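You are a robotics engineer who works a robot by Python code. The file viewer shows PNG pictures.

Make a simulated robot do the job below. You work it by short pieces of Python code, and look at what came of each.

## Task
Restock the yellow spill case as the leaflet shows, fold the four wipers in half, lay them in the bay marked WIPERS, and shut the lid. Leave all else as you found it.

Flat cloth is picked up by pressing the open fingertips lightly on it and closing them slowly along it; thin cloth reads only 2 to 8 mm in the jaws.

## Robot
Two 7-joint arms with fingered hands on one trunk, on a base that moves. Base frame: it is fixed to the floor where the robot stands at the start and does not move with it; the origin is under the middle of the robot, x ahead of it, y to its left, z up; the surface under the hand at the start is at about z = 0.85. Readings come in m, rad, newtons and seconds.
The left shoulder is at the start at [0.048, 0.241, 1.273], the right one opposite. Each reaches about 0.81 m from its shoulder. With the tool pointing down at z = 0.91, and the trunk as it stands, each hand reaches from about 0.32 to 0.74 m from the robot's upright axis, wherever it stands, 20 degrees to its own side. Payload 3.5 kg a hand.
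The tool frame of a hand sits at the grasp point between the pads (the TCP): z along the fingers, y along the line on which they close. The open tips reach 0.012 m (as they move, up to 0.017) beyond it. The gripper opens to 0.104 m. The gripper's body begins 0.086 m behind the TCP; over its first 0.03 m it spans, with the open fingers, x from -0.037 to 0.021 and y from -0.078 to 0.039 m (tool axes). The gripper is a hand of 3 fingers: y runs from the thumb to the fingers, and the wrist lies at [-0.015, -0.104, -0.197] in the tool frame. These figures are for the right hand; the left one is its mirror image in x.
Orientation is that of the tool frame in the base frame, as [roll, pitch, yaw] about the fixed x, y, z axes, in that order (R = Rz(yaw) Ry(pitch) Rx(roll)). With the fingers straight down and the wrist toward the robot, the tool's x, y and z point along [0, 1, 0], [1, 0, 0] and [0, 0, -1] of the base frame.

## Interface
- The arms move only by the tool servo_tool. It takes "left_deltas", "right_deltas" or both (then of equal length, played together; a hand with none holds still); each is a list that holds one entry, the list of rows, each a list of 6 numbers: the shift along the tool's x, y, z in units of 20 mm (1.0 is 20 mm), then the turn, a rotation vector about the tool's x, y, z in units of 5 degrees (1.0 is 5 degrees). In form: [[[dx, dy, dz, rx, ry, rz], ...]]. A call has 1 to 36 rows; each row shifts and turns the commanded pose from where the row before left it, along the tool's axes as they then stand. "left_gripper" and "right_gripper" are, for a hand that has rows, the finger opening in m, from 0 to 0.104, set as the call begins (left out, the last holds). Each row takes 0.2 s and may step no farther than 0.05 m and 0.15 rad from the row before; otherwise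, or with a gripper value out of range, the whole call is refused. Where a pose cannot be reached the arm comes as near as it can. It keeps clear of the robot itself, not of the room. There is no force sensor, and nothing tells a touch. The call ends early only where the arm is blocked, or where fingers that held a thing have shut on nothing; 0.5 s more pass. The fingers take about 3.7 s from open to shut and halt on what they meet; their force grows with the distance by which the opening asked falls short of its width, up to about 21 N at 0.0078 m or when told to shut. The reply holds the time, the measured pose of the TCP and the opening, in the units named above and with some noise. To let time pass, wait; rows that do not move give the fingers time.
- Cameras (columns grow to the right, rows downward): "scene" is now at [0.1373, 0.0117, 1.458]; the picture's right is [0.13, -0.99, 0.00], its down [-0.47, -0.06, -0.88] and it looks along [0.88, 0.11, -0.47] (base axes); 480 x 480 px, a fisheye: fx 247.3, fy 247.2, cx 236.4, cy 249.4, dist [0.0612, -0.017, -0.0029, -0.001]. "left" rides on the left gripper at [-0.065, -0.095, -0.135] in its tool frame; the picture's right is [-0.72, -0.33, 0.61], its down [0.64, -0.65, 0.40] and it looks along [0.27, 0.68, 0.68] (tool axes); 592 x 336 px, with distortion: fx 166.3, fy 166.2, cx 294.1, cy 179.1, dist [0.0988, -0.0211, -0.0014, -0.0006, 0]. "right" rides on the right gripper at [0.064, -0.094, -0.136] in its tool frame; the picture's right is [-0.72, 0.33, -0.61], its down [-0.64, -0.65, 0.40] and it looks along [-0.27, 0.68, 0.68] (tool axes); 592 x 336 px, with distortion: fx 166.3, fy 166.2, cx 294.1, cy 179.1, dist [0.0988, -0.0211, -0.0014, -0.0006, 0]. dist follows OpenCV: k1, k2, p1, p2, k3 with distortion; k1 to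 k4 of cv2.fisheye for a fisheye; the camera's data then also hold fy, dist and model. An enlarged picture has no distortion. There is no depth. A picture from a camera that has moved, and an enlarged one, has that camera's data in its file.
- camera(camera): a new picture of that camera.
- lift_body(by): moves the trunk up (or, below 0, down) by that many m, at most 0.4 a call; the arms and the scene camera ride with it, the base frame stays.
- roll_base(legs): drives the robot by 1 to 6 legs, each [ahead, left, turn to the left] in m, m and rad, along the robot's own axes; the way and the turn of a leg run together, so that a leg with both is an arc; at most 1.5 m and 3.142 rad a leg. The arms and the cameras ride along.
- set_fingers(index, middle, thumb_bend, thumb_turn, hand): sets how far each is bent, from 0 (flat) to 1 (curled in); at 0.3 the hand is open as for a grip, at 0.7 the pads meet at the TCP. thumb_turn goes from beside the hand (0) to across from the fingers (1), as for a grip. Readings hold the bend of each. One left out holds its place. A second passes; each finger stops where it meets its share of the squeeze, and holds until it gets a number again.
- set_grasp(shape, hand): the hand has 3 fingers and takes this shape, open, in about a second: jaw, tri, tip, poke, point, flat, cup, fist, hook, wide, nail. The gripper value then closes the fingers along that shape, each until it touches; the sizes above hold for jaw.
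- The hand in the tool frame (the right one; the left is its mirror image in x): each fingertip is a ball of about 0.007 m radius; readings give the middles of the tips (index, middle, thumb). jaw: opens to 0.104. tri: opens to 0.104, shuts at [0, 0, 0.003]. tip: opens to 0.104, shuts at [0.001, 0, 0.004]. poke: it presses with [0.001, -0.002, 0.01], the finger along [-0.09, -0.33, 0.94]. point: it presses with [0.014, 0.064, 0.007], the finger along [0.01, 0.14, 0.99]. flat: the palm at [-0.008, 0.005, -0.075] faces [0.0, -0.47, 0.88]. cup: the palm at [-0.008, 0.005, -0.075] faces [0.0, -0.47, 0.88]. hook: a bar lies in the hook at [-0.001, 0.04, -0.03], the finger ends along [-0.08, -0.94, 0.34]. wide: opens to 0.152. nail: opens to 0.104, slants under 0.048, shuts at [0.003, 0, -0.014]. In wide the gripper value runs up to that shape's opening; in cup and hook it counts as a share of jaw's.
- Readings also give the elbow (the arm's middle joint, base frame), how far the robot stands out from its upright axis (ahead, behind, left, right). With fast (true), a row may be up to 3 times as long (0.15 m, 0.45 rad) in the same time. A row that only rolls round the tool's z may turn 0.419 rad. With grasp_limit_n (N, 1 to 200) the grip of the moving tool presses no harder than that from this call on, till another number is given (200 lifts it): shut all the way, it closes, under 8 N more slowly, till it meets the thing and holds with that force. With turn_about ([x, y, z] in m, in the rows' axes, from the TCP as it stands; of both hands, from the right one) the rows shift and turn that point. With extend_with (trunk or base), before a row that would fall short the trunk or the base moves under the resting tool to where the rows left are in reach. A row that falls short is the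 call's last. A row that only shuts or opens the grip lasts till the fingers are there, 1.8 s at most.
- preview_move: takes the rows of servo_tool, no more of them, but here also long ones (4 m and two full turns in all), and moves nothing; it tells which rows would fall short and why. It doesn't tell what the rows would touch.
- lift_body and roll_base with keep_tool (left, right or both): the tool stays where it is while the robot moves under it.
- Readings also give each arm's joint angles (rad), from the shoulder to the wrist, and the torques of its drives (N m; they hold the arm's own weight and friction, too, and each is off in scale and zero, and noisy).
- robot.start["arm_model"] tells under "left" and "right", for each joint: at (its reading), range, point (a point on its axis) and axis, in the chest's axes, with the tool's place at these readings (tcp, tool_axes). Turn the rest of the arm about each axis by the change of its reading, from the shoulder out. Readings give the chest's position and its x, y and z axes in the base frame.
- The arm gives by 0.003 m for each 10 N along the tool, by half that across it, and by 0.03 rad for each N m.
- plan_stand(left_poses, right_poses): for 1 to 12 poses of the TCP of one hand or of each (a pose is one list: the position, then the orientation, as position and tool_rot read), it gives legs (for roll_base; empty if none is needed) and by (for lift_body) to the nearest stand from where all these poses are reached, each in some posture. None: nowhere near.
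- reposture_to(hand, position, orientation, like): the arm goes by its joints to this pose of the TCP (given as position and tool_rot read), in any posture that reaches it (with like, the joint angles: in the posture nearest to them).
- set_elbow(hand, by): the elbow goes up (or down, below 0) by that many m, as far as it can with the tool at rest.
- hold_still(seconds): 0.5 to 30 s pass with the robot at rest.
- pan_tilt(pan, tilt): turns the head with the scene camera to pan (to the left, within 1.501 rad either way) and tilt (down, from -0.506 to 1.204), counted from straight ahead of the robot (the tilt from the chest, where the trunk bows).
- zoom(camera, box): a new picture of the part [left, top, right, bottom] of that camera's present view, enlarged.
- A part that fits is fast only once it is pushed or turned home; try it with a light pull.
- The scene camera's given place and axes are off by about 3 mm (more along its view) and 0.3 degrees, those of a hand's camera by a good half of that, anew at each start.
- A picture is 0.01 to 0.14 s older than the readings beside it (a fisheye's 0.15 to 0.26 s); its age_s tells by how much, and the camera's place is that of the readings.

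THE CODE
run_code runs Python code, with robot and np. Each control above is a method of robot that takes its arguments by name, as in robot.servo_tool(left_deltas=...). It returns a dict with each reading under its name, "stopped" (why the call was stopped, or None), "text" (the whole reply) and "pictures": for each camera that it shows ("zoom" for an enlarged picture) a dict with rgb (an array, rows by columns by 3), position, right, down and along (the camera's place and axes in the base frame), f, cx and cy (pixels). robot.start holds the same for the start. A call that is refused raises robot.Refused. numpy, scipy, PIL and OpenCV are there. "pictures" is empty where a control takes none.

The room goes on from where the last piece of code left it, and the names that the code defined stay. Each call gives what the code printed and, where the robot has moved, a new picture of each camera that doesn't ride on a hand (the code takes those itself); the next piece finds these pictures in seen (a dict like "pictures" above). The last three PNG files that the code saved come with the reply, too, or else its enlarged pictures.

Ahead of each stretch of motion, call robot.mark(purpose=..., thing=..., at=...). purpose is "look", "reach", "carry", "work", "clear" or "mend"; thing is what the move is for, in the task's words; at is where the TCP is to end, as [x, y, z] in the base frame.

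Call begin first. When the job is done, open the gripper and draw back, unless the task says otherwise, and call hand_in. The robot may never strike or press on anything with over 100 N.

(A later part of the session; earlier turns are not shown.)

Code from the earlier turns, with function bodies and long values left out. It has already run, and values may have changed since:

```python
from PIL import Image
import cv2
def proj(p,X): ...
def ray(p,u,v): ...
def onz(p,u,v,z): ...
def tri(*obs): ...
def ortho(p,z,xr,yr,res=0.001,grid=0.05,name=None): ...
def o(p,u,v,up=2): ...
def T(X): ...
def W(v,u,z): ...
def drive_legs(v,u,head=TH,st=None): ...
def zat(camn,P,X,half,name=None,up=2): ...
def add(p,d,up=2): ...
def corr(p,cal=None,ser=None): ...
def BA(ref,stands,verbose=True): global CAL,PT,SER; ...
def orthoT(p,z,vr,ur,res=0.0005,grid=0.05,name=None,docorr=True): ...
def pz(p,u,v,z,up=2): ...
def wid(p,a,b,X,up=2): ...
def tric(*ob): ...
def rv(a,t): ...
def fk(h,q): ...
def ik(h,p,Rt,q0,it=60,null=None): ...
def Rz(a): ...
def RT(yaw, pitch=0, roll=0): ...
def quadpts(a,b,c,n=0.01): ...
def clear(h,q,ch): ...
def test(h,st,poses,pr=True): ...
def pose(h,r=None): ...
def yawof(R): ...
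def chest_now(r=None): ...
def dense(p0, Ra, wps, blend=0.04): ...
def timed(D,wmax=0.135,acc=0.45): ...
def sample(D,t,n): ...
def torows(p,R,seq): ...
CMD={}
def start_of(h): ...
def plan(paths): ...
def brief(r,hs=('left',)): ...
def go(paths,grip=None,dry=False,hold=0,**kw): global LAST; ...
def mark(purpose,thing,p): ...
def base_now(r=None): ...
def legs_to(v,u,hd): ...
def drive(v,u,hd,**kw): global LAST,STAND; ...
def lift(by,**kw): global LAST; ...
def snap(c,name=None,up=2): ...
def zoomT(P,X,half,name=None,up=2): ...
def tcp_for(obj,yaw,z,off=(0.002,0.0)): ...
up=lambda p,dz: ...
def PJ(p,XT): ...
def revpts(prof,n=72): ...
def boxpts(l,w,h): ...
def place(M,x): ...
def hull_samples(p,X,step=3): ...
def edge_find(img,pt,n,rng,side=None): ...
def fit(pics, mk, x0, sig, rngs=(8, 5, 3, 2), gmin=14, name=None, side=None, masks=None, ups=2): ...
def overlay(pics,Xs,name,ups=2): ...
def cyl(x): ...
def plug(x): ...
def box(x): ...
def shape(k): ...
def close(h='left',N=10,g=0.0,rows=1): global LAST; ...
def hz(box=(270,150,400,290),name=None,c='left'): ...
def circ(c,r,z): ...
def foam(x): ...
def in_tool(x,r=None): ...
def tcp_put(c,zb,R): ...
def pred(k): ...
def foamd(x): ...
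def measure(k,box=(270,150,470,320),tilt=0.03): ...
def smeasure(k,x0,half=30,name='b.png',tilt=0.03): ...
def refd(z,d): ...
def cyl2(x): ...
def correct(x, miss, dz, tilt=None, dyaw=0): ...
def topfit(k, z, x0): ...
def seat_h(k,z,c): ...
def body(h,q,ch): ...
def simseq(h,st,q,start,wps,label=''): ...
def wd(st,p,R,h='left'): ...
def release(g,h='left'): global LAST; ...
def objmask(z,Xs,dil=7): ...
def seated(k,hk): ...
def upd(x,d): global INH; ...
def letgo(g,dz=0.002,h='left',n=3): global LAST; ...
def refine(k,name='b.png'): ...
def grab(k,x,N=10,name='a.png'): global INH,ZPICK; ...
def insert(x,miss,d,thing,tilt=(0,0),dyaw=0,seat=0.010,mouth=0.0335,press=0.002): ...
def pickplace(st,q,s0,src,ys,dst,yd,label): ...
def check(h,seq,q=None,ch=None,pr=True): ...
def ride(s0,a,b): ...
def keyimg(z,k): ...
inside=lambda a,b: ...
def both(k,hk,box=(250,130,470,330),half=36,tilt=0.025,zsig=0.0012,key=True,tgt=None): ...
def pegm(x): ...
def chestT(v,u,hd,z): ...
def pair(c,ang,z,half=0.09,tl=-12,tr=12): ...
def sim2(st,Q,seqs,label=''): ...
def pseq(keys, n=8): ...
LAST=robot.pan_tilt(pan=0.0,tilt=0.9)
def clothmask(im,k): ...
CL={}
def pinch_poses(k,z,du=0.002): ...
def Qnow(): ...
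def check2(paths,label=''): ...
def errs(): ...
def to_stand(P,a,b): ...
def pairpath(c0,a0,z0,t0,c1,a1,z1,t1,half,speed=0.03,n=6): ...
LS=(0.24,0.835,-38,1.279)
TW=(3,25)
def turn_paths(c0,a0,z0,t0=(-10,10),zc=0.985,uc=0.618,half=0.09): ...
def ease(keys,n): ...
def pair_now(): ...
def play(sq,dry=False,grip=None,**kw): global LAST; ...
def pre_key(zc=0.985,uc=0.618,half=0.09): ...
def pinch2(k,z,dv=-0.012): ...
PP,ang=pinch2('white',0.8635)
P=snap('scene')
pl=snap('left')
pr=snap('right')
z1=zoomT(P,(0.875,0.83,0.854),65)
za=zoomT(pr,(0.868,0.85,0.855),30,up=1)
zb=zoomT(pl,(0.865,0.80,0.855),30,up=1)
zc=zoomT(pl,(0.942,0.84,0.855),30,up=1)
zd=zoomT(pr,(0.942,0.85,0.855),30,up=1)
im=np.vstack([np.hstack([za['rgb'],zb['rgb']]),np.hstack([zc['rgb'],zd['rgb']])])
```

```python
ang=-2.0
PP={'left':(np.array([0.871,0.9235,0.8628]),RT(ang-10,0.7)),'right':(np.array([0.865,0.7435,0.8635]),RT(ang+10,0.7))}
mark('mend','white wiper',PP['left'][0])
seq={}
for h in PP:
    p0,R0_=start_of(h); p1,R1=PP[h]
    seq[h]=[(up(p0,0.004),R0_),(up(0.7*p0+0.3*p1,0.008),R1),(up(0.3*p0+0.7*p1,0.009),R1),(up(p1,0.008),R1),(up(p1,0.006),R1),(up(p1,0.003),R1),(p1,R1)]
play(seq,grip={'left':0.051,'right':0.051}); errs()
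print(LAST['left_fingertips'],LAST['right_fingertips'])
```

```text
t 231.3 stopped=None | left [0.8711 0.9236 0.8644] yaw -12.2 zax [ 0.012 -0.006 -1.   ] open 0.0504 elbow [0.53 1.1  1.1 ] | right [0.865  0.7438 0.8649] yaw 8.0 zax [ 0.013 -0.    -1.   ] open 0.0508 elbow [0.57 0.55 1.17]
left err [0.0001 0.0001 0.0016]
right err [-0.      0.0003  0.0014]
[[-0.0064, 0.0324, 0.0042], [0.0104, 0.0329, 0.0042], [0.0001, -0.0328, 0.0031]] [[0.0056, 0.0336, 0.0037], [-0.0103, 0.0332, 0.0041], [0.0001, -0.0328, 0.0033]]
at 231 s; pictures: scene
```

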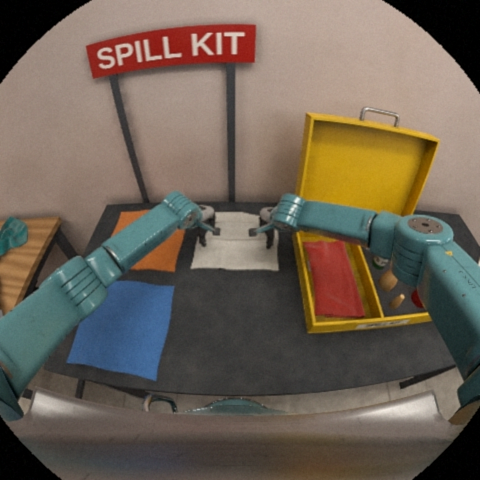

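```python
P=snap('scene'); z0=zoomT(P,(0.875,0.83,0.854),50); ref=orthoT(z0,0.854,(0.70,1.05),(0.66,1.0),0.0005)
mark('work','white wiper',PP['left'][0])
go({h:[(up(PP[h][0],-0.0008),PP[h][1],0.005)] for h in PP},grip={'left':0,'right':0},hold=12,grasp_limit_n=7.5); errs()
print(LAST['left_fingertips'],LAST['right_fingertips'])
P=snap('scene'); pl=snap('left'); pr=snap('right')
z1=zoomT(P,(0.875,0.83,0.854),50); im=orthoT(z1,0.854,(0.70,1.05),(0.66,1.0),0.0005); Image.fromarray(np.hstack([ref,im])).save('a.png')
def pinchpics(name='b.png'):
    a=CMD['left'][0]; b=CMD['right'][0]; pl=snap('left'); pr=snap('right')
    za=zoomT(pr,a,30,up=1); zb=zoomT(pl,b,30,up=1); zc=zoomT(pl,a,40,up=1); zd=zoomT(pr,b,40,up=1)
    Image.fromarray(np.vstack([np.hstack([za['rgb'],zb['rgb']]),np.hstack([zc['rgb'],zd['rgb']])])).save(name)
pinchpics()
z2=zoomT(pl,(0.86,0.84,0.86),120,'c.png')
```

```text
t 236.4 stopped=None | left [0.8716 0.9228 0.8648] yaw -12.3 zax [ 0.013 -0.006 -1.   ] open 0.0000 elbow [0.53 1.1  1.1 ] | right [0.8651 0.7442 0.865 ] yaw 8.0 zax [ 0.013 -0.001 -1.   ] open 0.0011 elbow [0.57 0.55 1.17]
left err [ 0.0006 -0.0007  0.0028]
right err [0.0001 0.0007 0.0023]
[[-0.007, 0.0033, 0.0037], [0.0111, 0.0033, 0.0049], [0.0003, -0.0139, 0.0045]] [[0.0063, -0.0019, 0.0024], [-0.0108, 0.0, 0.0043], [-0.0001, -0.02, 0.0026]]
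at 236 s; pictures: scene, a.png, b.png, c.png
```

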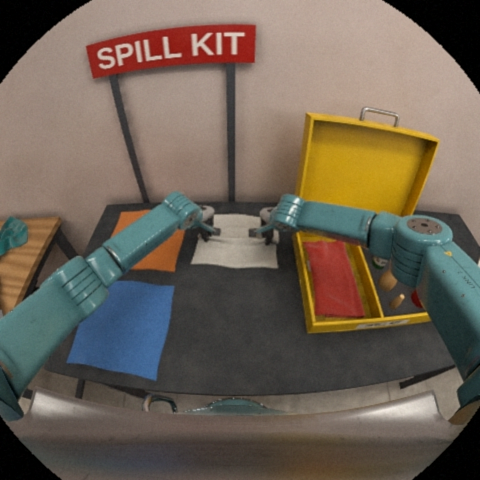

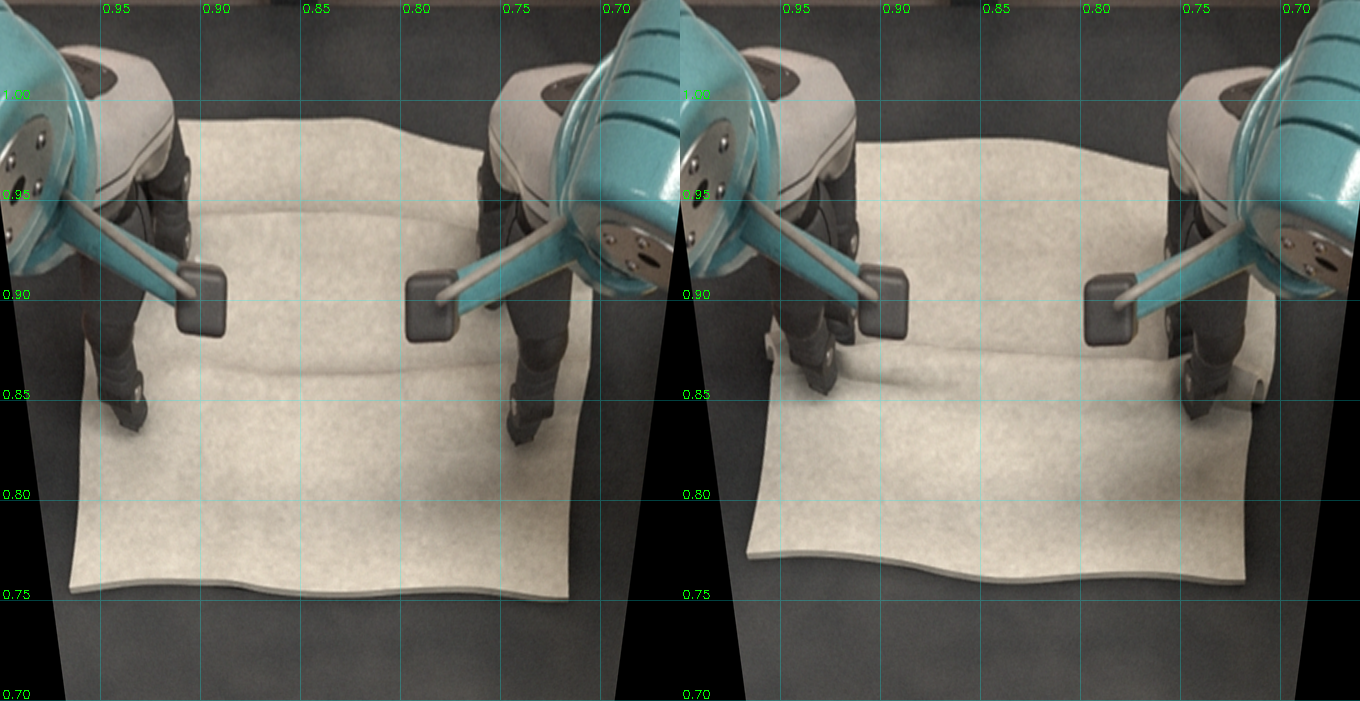

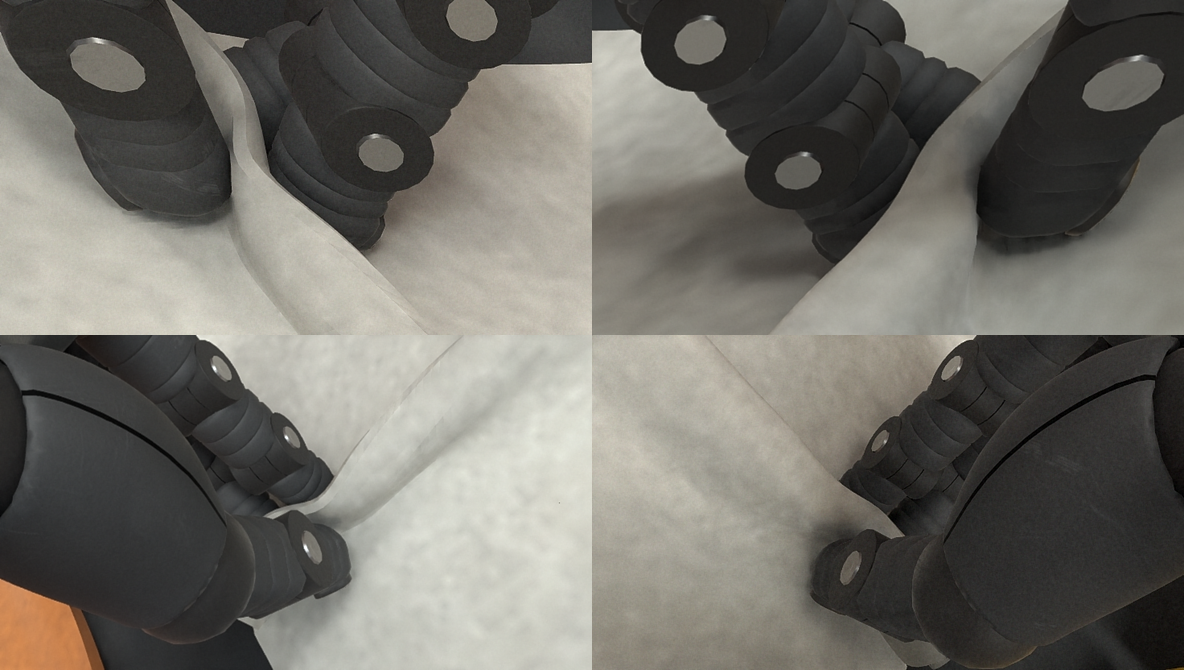

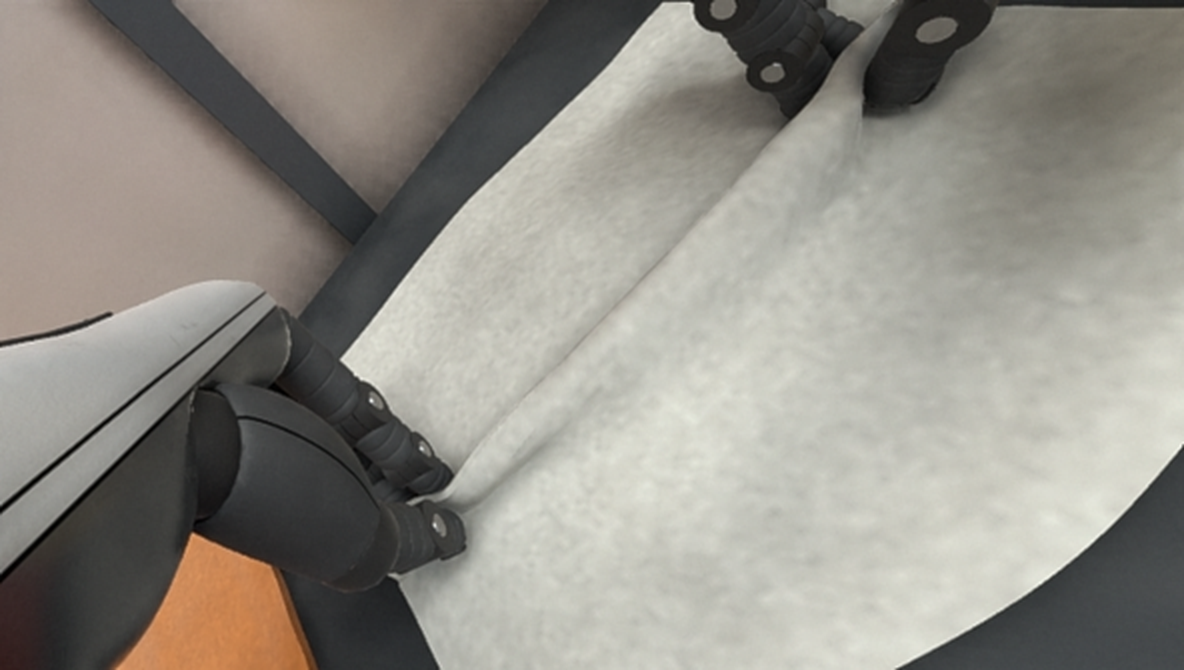

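```python
k0=pair_now(); print(k0)
top={h:np.array([CMD[h][0][0]-0.004,CMD[h][0][1],1.0]) for h in PP}
mark('work','white wiper',top['left'])
go({h:[(up(CMD[h][0],0.02),CMD[h][1],0.008,0.005),(top[h],RT(ang+(-10 if h=='left' else 10)),0.02)] for h in PP},grip={'left':0,'right':0},grasp_limit_n=18)
P=snap('scene'); pl=snap('left'); pr=snap('right')
z1=zoomT(P,(0.86,0.83,0.93),55,'a.png'); z2=zoomT(pl,(0.86,0.82,0.92),110,'b.png'); z3=zoomT(pr,(0.86,0.85,0.92),110,'c.png')
```

```text
(np.float64(0.868), np.float64(0.8335), np.float64(-1.9091524329963787), np.float64(0.86235), np.float64(0.09004998611882177), np.float64(-10.090847567003623), np.float64(9.909152432996379))
t 238.9 stopped=None | left [0.8671 0.9237 0.9996] yaw -12.2 zax [ 0.    -0.005 -1.   ] open 0.0000 elbow [0.55 1.13 1.14] | right [0.8614 0.7441 1.0002] yaw 7.9 zax [-0.002 -0.    -1.   ] open 0.0000 elbow [0.58 0.51 1.25]
Traceback (most recent call last):
  File "code112", line 6, in <module>
    z1=zoomT(P,(0.86,0.83,0.93),55,'a.png'); z2=zoomT(pl,(0.86,0.82,0.92),110,'b.png'); z3=zoomT(pr,(0.86,0.85,0.92),110,'c.png')
                                                ~~~~~^^^^^^^^^^^^^^^^^^^^^^^^^^^^^^^^^
  File "code18", line 23, in zoomT
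    z=zat(P['cam'],corr(P),W(*X),half,name,up); z['cam']=P['cam']; z['stand']=STAND; z['r']=LAST; return z
  File "code9", line 10, in zat
    return zm(camn,[float(u-w),float(v-half),float(u+w),float(v+half)],name,up)
  File "code2", line 3, in zm
    z=robot.zoom(camera=cam, box=box)['pictures']['zoom']
      ~~~~~~~~~~^^^^^^^^^^^^^^^^^^^^^
Refused: 592.6105207462626 is not a number from 0 to 592
at 240 s; pictures: scene, a.png
```

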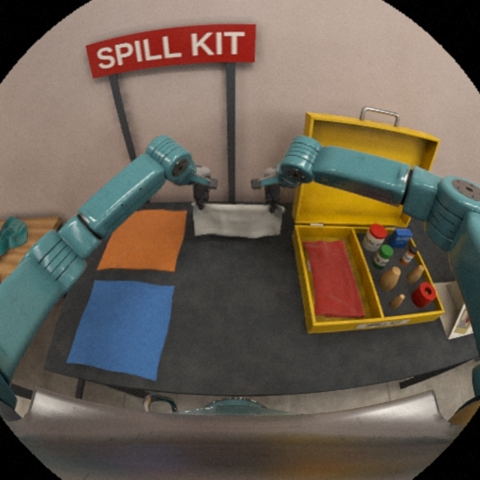

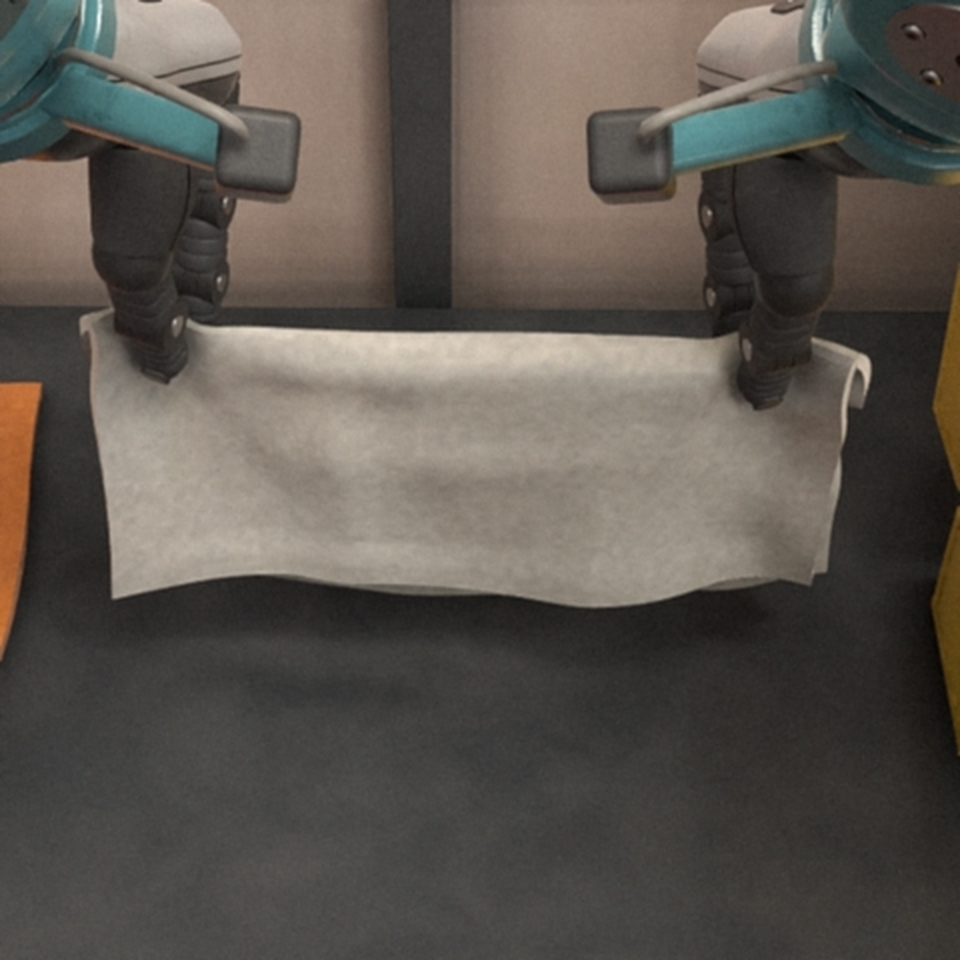

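```python
pl=snap('left'); pr=snap('right')
Image.fromarray(cv2.resize(np.vstack([pl['rgb'],pr['rgb']]),None,fx=2,fy=2,interpolation=cv2.INTER_CUBIC)).save('a.png')
zo=zoomT(P,(0.87,1.13,0.854),62); zb_=zoomT(P,(0.58,1.13,0.854),72)
io=orthoT(zo,0.854,(0.70,1.05),(0.97,1.30),0.0005); ib=orthoT(zb_,0.854,(0.41,0.76),(0.97,1.30),0.0005)
Image.fromarray(np.hstack([io,ib])).save('b.png')
print(LAST['left_fingertips'],LAST['right_fingertips'])
```

```text
Traceback (most recent call last):
  File "code113", line 5, in <module>
    Image.fromarray(np.hstack([io,ib])).save('b.png')
                    ~~~~~~~~~^^^^^^^^^
ValueError: all the input array dimensions except for the concatenation axis must match exactly, but along dimension 0, the array at index 0 has size 701 and the array at index 1 has size 700
at 245 s; pictures: a.png
```

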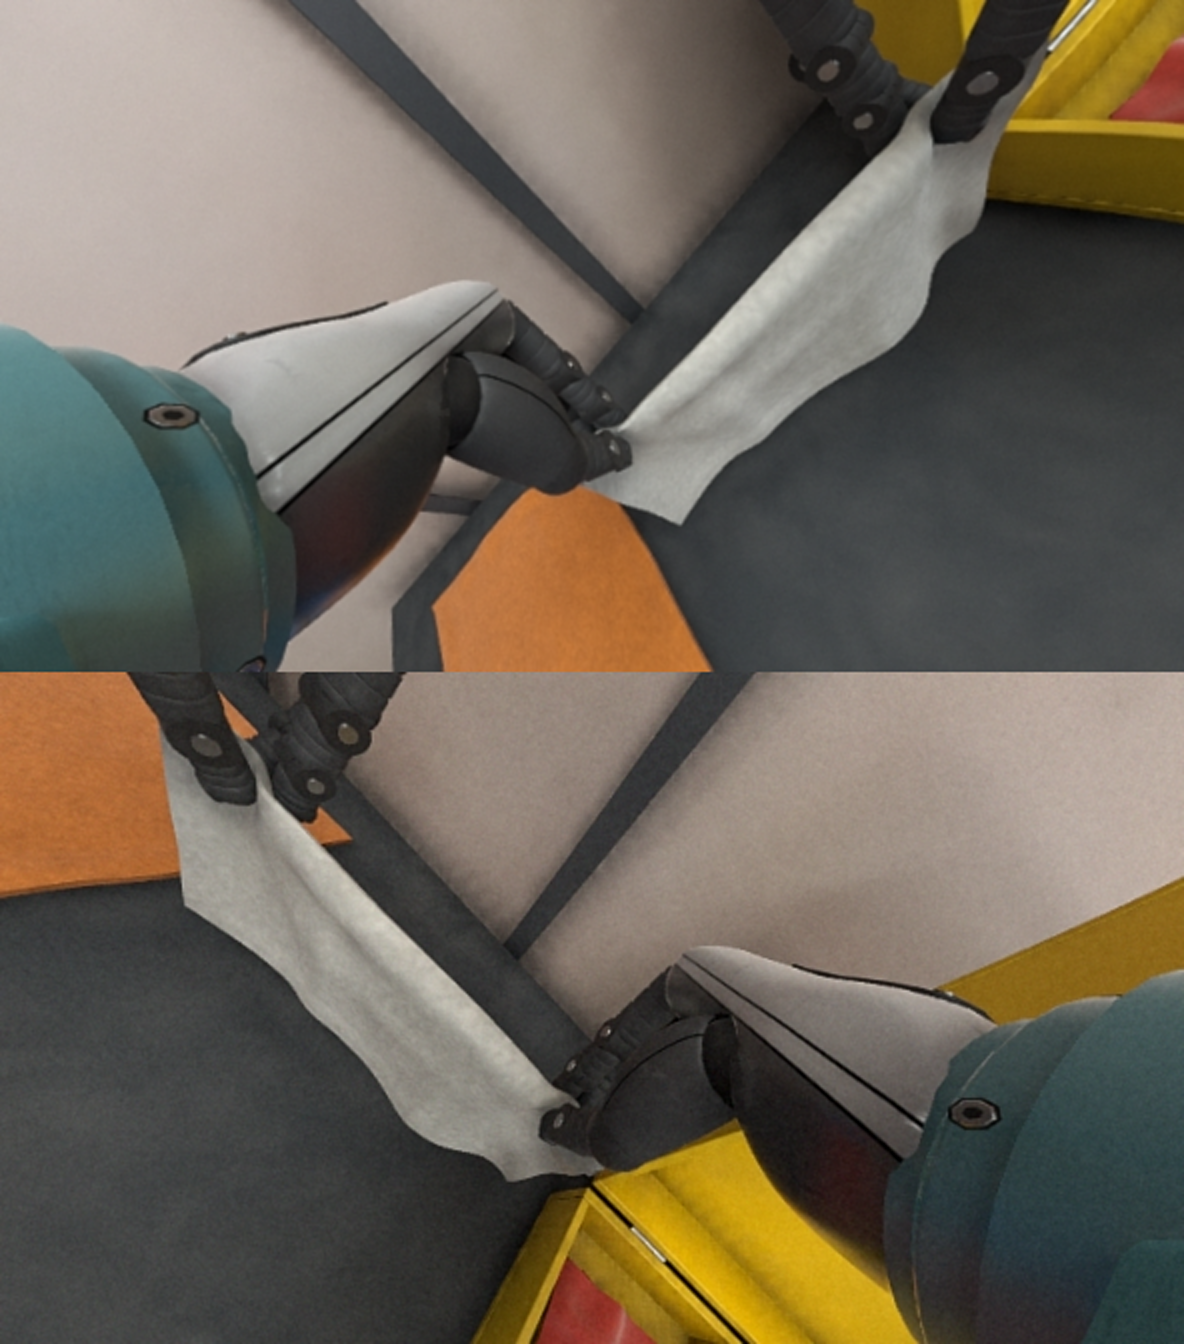

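```python
mark('carry','white wiper',(0.8125,0.523,0.90))
sq=ease([pair_now(),pre_key()],14)
play(sq)
drive(*LS[:3])
P=snap('scene'); pl=snap('left'); pr=snap('right')
z1=zoomT(P,(0.73,0.60,0.91),62,'a.png')
Image.fromarray(cv2.resize(np.vstack([pl['rgb'],pr['rgb']]),None,fx=1.5,fy=1.5,interpolation=cv2.INTER_CUBIC)).save('b.png')
Image.fromarray(np.hstack([io[:700],ib[:700]])).save('c.png')
print(pair_now())
```

```text
t 248.4 stopped=None | left [0.8247 1.018  0.9847] yaw -49.0 zax [ 0.005 -0.001 -1.   ] open 0.0000 elbow [0.51 1.22 1.15] | right [0.6835 0.9072 0.9855] yaw -26.9 zax [ 0.002  0.001 -1.   ] open 0.0000 elbow [0.58 0.66 1.22]
base (array([0.2399, 0.8348]), np.float64(-38.34797267500764))
t 250.5 stopped=None | left [0.8113 0.6146 0.9849] yaw -87.4 zax [ 0.003 -0.001 -1.   ] open 0.0000 elbow [0.7  0.97 1.15] | right [0.6318 0.6153 0.9854] yaw -65.3 zax [ 0.003  0.002 -1.   ] open 0.0000 elbow [0.4  0.49 1.22]
(np.float64(0.721543496753376), np.float64(0.6149667021822489), np.float64(-90.23809628872658), np.float64(0.98515), np.float64(0.08978765226911774), np.float64(2.8643558603561274), np.float64(24.923574747289578))
at 251 s; pictures: scene, a.png, b.png, c.png
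```

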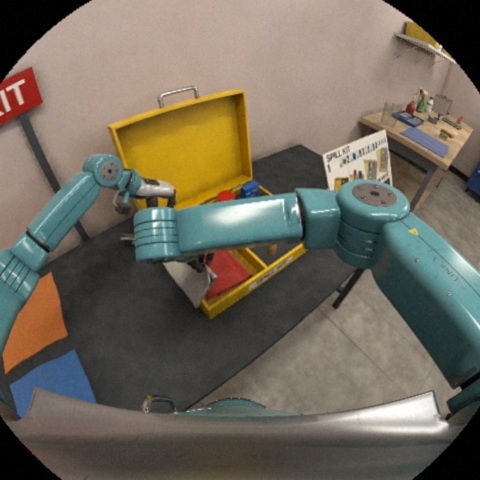

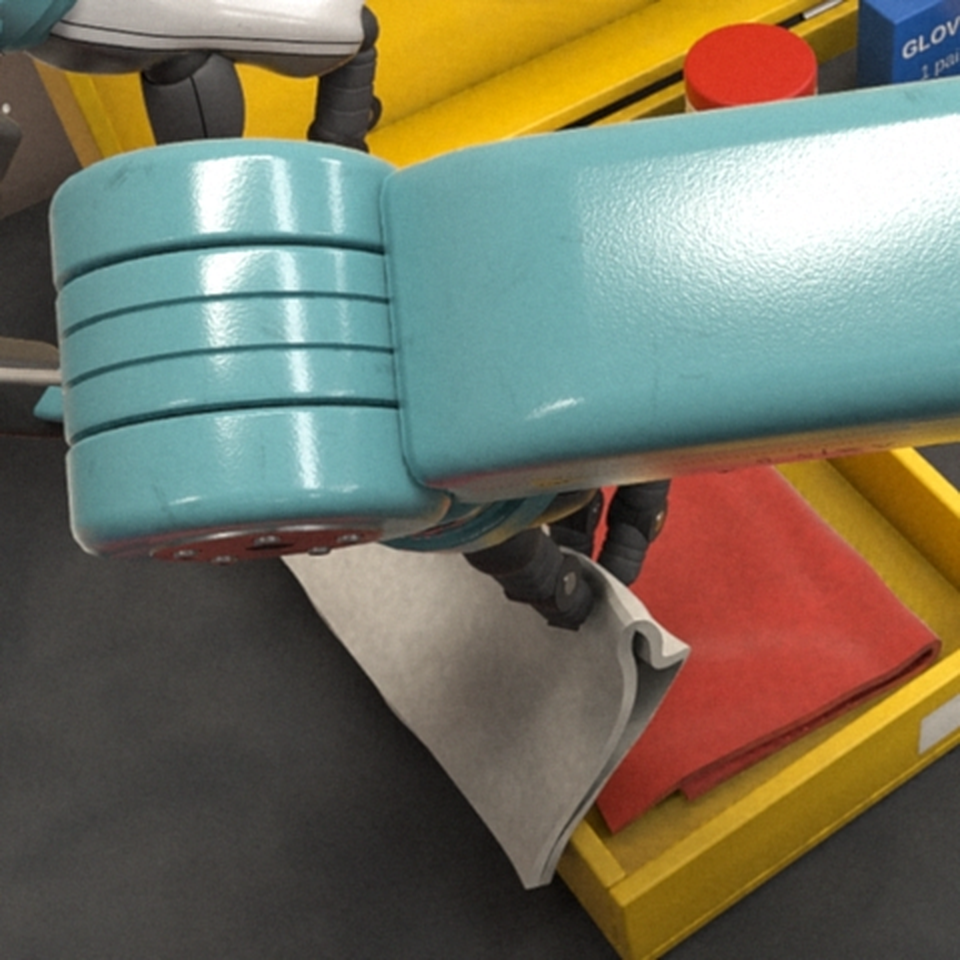

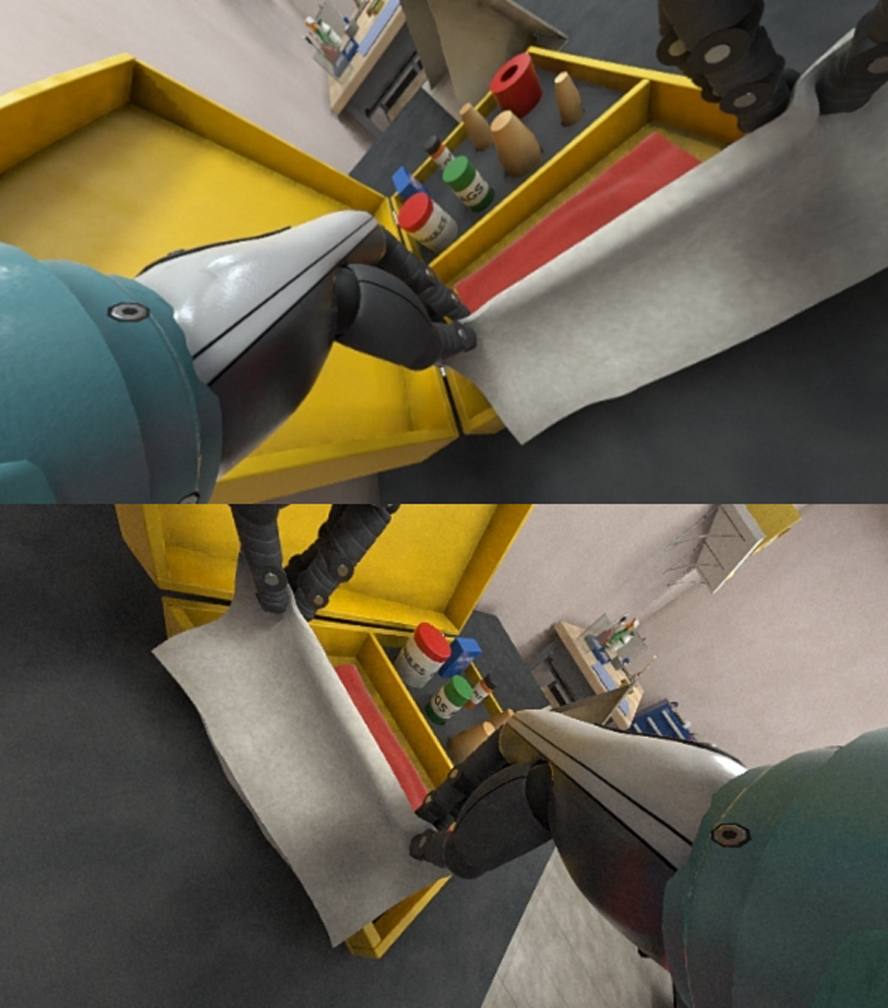

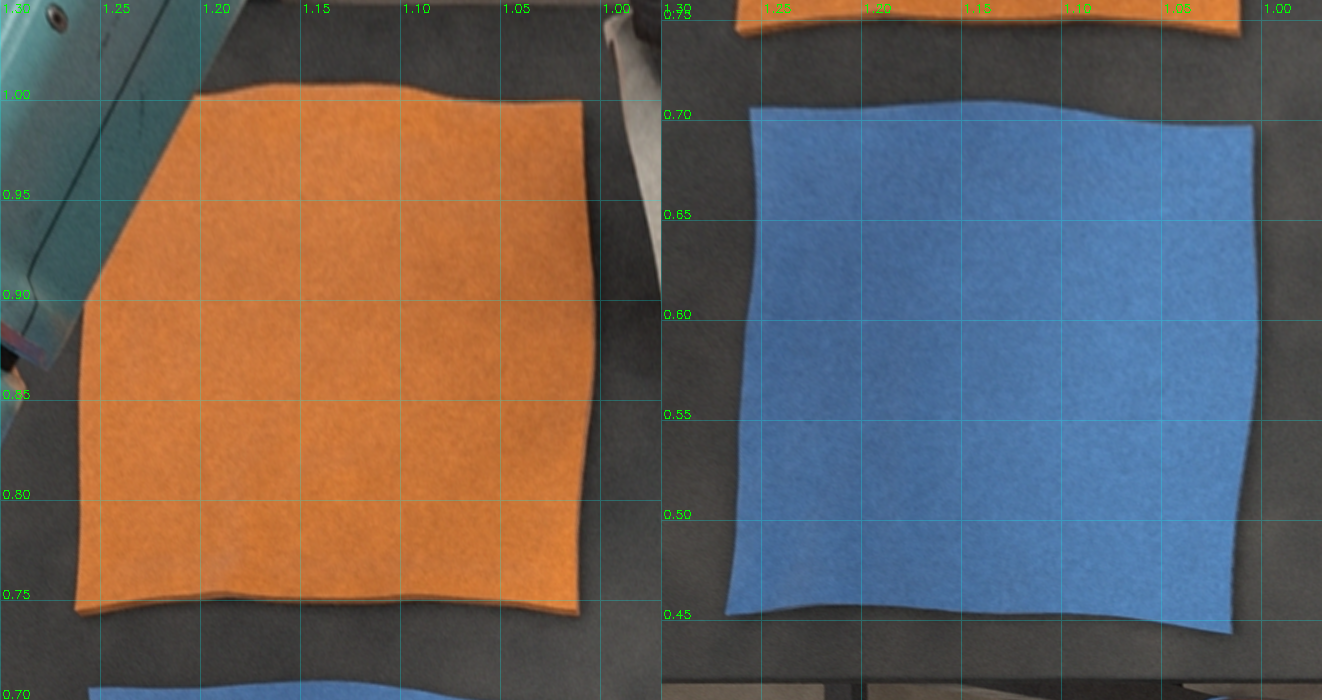

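```python
k0=pair_now()
sq=ease([k0,(0.7235,0.562,-90,0.953,.09,*TW),(0.725,0.524,-90,0.899,.09,*TW)],12)
play(sq)
P=snap('scene'); pl=snap('left'); pr=snap('right')
z1=zoomT(P,(0.70,0.57,0.88),50,'a.png')
Image.fromarray(cv2.resize(np.vstack([pl['rgb'],pr['rgb']]),None,fx=2,fy=2,interpolation=cv2.INTER_CUBIC)).save('b.png')
```

```text
t 254.1 stopped=None | left [0.8147 0.5249 0.8987] yaw -86.8 zax [ 0.    -0.002 -1.   ] open 0.0000 elbow [0.66 0.85 1.14] | right [0.6358 0.5243 0.8994] yaw -64.8 zax [ 0.001 -0.001 -1.   ] open 0.0000 elbow [0.36 0.45 1.18]
at 254 s; pictures: scene, a.png, b.png
```

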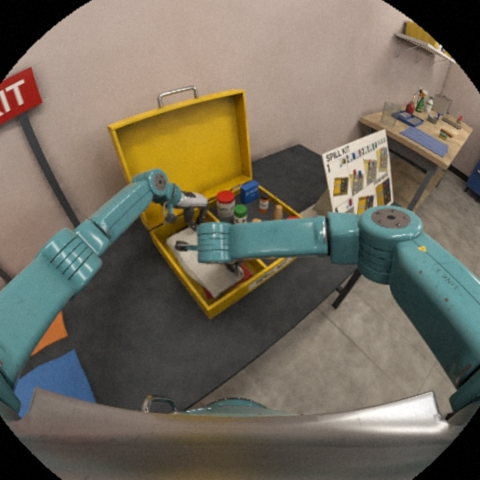

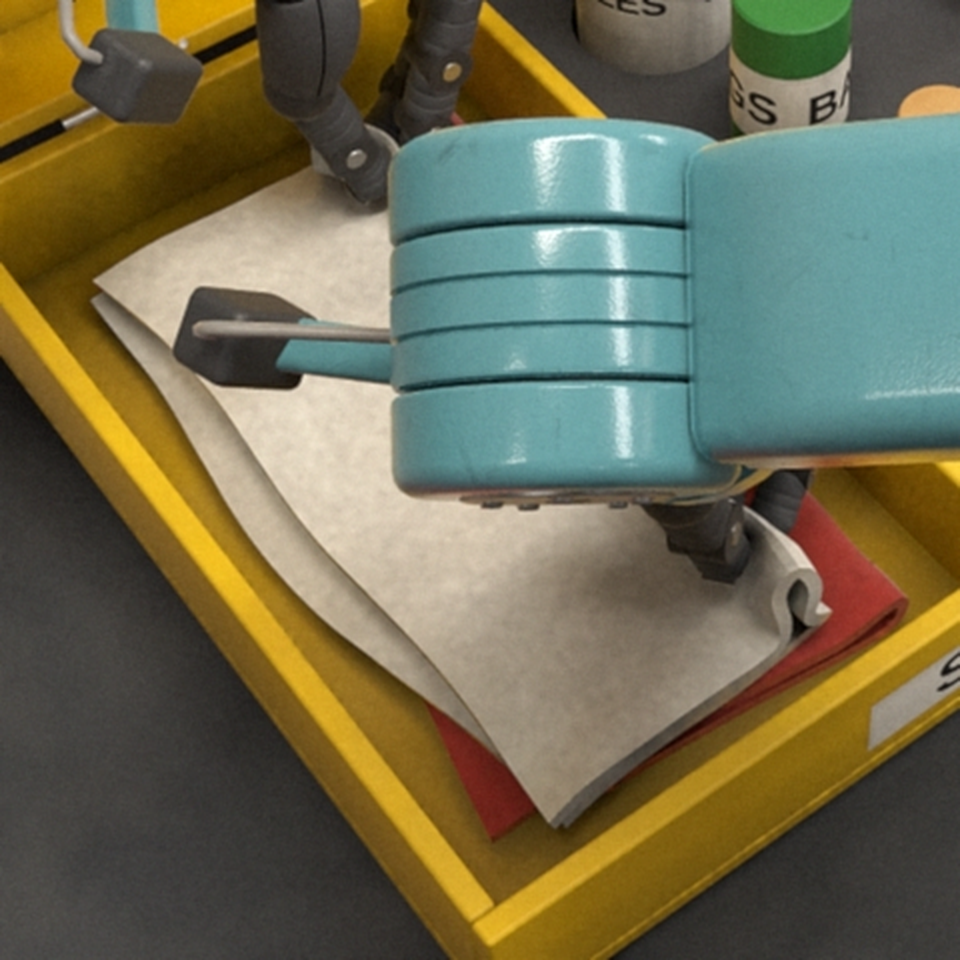

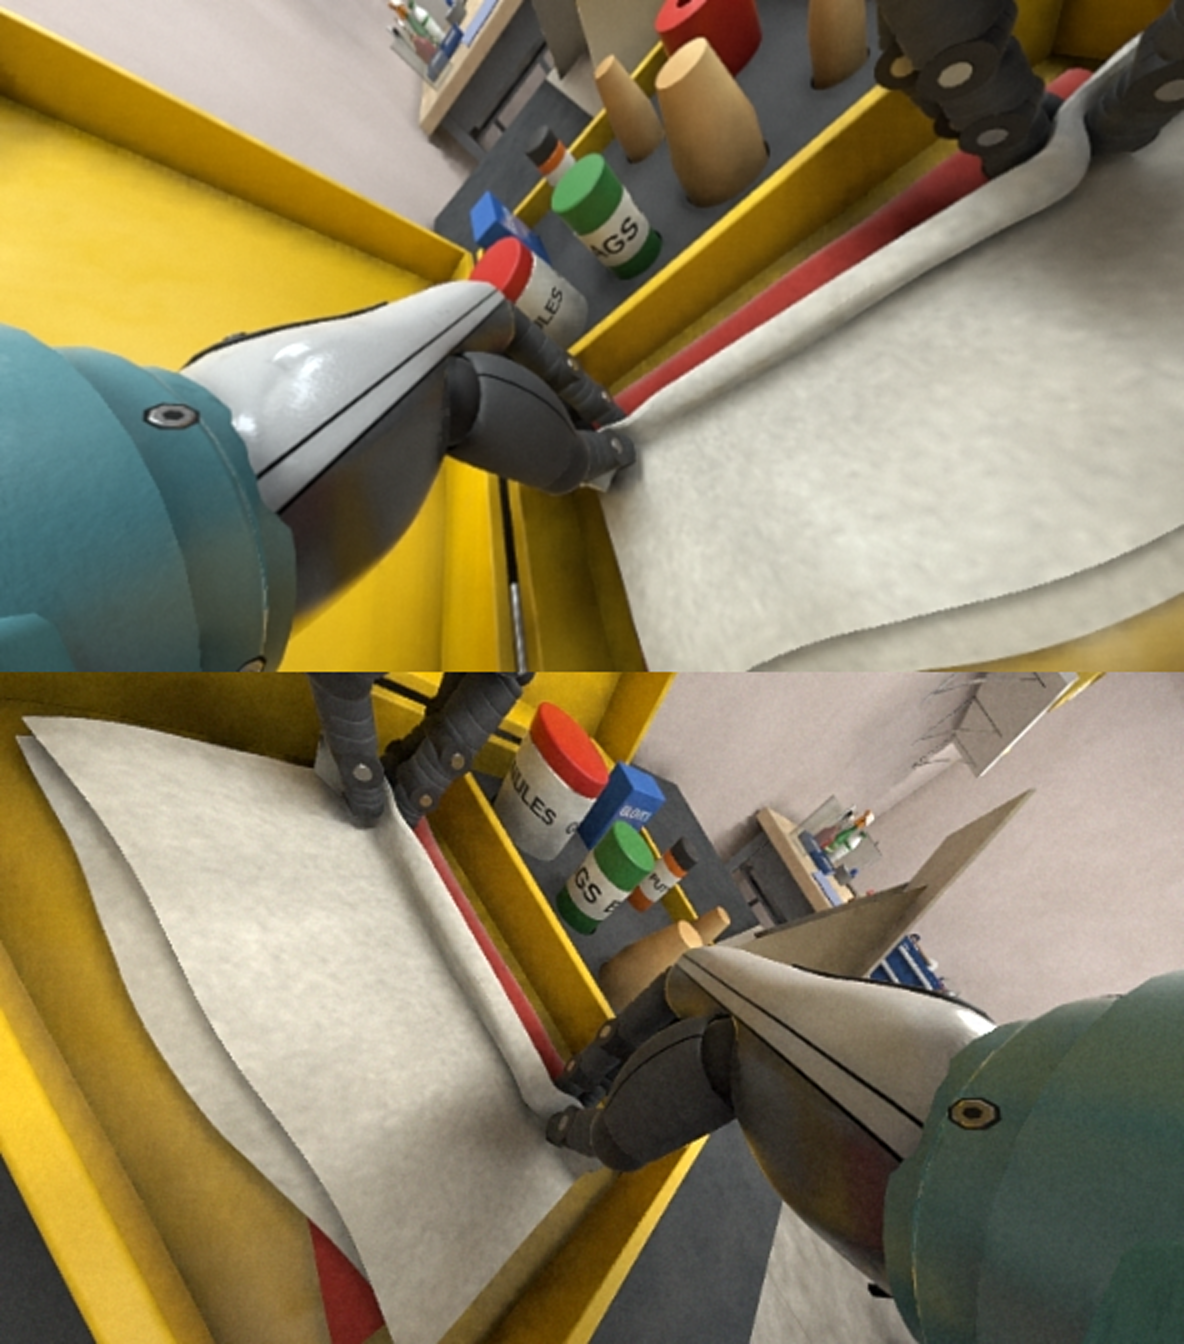

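```python
CL['blue']={'c':(0.578,1.131),'left':(0.5815,1.221),'right':(0.572,1.041)}
CL['orange']={'c':(0.875,1.131),'left':(0.8755,1.221),'right':(0.8735,1.041)}
B0=(*base_now()[0],base_now()[1],1.279)
def plan_next(k,st,zc=1.0,vmax=None):
    PP,ang=pinch2(k,0.8632,-0.004)
    c=(PP['left'][0]+PP['right'][0])/2
    rel=np.array([c[0],c[1]])
    if vmax: rel[0]=min(rel[0],vmax)
    S=pair(rel,ang,zc,0.09,-10,10); S0=to_stand(S,st,B0)
    cc=(S0['left'][0]+S0['right'][0])/2; key=(cc[0],cc[1],ang-st[2]+B0[2],zc,0.09,-10,10)
    kk=pair_now(); k1=(kk[0],kk[1]-0.008,kk[2],0.96,*kk[4:])
    sq=ease([kk,k1,key],16); print(st,np.round(key,3))
    Q=sim2(chest_now(),Qnow(),sq,'clear')
    seqs={}
    for h in S:
        D=dense(*S[h],[(up(PP[h][0],0.04),PP[h][1],0.04),(PP[h][0],PP[h][1],0.02),(up(PP[h][0],0.135),PP[h][1],0.03)],0.01)
        seqs[h]=sample(D,timed(D),24)
    Q=sim2(st,Q,seqs,'reach')
    PR=to_stand(pair((0.7225,0.618),-90,0.985,0.09,*TW),LS,st); cR=(PR['left'][0]+PR['right'][0])[:2]/2
    k1=(*cR,-90-LS[2]+st[2],0.985,0.09,*TW); k0=(c[0],c[1],ang,0.9985,0.09,-10,10); print(np.round(k1,3))
    Q=sim2(st,Q,ease([k0,k1],14),'turn')
    Q=sim2(LS,Q,ease([(0.7225,0.618,-90,0.985,.09,*TW),(0.7225,0.56,-90,0.955,.09,*TW),(0.725,0.523,-90,0.90,.09,*TW)],10),'lay')
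    return key
for st in [(0.125,1.03,0,1.279),(0.125,0.98,0,1.279),(0.14,0.92,10,1.279),(0.16,0.88,18,1.279)]: plan_next('blue',st)
```

```text
(0.125, 1.03, 0, 1.279) [  0.655   0.639 -41.336   1.      0.09  -10.     10.   ]
clear    ik 0.000 0.000 env 0.042 arms 0.033 j6 L 0.93..1.41 R 1.44..1.62 L [ 0.8  0.9 -0.8  2.2  0.7 -1.4  0.8] R [ 1.6  0.3 -1.8  1.9 -2.4  1.4 -1.5]
reach    ik 0.000 0.000 env 0.432 arms 0.033 j6 L 1.10..1.41 R 1.26..1.44 L [ 0.8  0.9 -0.8  2.2  0.7 -1.4  0.8] R [ 1.6  0.3 -1.8  1.9 -2.4  1.4 -1.5]
[  0.639   1.156 -52.      0.985   0.09    3.     25.   ]
turn     ik 0.000 0.000 env 0.435 arms 0.033 j6 L 1.12..1.38 R 1.46..1.80 L [ 1.1  0.6 -0.9  1.3  1.2 -1.1 -0.3] R [ 1.5 -0.1 -1.7  1.5 -2.3  1.8 -1.1]
lay      ik 0.000 0.000 env 0.041 arms 0.041 j6 L 0.91..1.12 R 1.52..1.79 L [ 1.2  0.2 -0.9  0.6  1.3 -0.9 -0.7] R [ 1.4  0.  -1.8  1.4 -2.4  1.5 -1.1]
(0.125, 0.98, 0, 1.279) [  0.686   0.678 -41.336   1.      0.09  -10.     10.   ]
clear    ik 0.000 0.000 env 0.042 arms 0.033 j6 L 0.93..1.28 R 1.46..1.62 L [ 0.7  1.  -0.8  2.2  0.8 -1.3  0.7] R [ 1.5  0.1 -1.7  1.8 -2.4  1.5 -1.5]
reach    ik 0.000 0.000 env 0.429 arms 0.033 j6 L 0.99..1.28 R 1.27..1.46 L [ 0.7  1.  -0.8  2.2  0.8 -1.3  0.7] R [ 1.5  0.1 -1.7  1.8 -2.4  1.5 -1.5]
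[  0.639   1.106 -52.      0.985   0.09    3.     25.   ]
turn     ik 0.000 0.000 env 0.431 arms 0.033 j6 L 1.12..1.26 R 1.47..1.80 L [ 1.1  0.6 -0.9  1.3  1.2 -1.1 -0.3] R [ 1.5 -0.1 -1.7  1.5 -2.3  1.8 -1.1]
lay      ik 0.000 0.000 env 0.041 arms 0.041 j6 L 0.91..1.12 R 1.52..1.79 L [ 1.2  0.2 -0.9  0.6  1.3 -0.9 -0.7] R [ 1.4  0.  -1.8  1.4 -2.4  1.5 -1.1]
(0.14, 0.92, 10, 1.279) [  0.687   0.654 -51.336   1.      0.09  -10.     10.   ]
clear    ik 0.000 0.000 env 0.042 arms 0.033 j6 L 0.93..1.22 R 1.53..1.62 L [ 0.8  0.9 -0.8  2.   0.9 -1.2  0.5] R [ 1.5  0.1 -1.7  1.8 -2.4  1.6 -1.3]
reach    ik 0.000 0.000 env 0.381 arms 0.033 j6 L 0.92..1.22 R 1.38..1.58 L [ 0.8  0.9 -0.8  2.   0.9 -1.2  0.5] R [ 1.5  0.1 -1.7  1.8 -2.4  1.6 -1.3]
[  0.624   1.133 -42.      0.985   0.09    3.     25.   ]
turn     ik 0.000 0.000 env 0.383 arms 0.033 j6 L 1.13..1.21 R 1.59..1.80 L [ 1.1  0.6 -0.9  1.3  1.2 -1.1 -0.3] R [ 1.5 -0.1 -1.7  1.5 -2.3  1.8 -1.1]
lay      ik 0.000 0.000 env 0.041 arms 0.041 j6 L 0.91..1.13 R 1.52..1.79 L [ 1.2  0.2 -0.9  0.6  1.2 -0.9 -0.7] R [ 1.4  0.  -1.8  1.4 -2.4  1.5 -1.1]
(0.16, 0.88, 18, 1.279) [  0.68    0.632 -59.336   1.      0.09  -10.     10.   ]
clear    ik 0.000 0.000 env 0.042 arms 0.033 j6 L 0.93..1.20 R 1.53..1.68 L [ 0.9  0.8 -0.8  1.9  0.9 -1.2  0.3] R [ 1.5  0.1 -1.7  1.8 -2.3  1.7 -1.2]
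reach    ik 0.000 0.000 env 0.344 arms 0.033 j6 L 0.91..1.20 R 1.48..1.68 L [ 0.9  0.8 -0.8  1.9  0.9 -1.2  0.3] R [ 1.5  0.1 -1.7  1.8 -2.3  1.7 -1.2]
[  0.61    1.159 -34.      0.985   0.09    3.     25.   ]
turn     ik 0.000 0.000 env 0.346 arms 0.033 j6 L 1.14..1.19 R 1.68..1.80 L [ 1.1  0.6 -0.9  1.3  1.2 -1.1 -0.4] R [ 1.5 -0.1 -1.7  1.5 -2.3  1.8 -1.1]
lay      ik 0.000 0.000 env 0.041 arms 0.041 j6 L 0.91..1.13 R 1.52..1.79 L [ 1.2  0.2 -0.9  0.6  1.2 -0.9 -0.7] R [ 1.4  0.  -1.8  1.4 -2.4  1.5 -1.1]
at 254 s; pictures: none, as the robot has not moved
```

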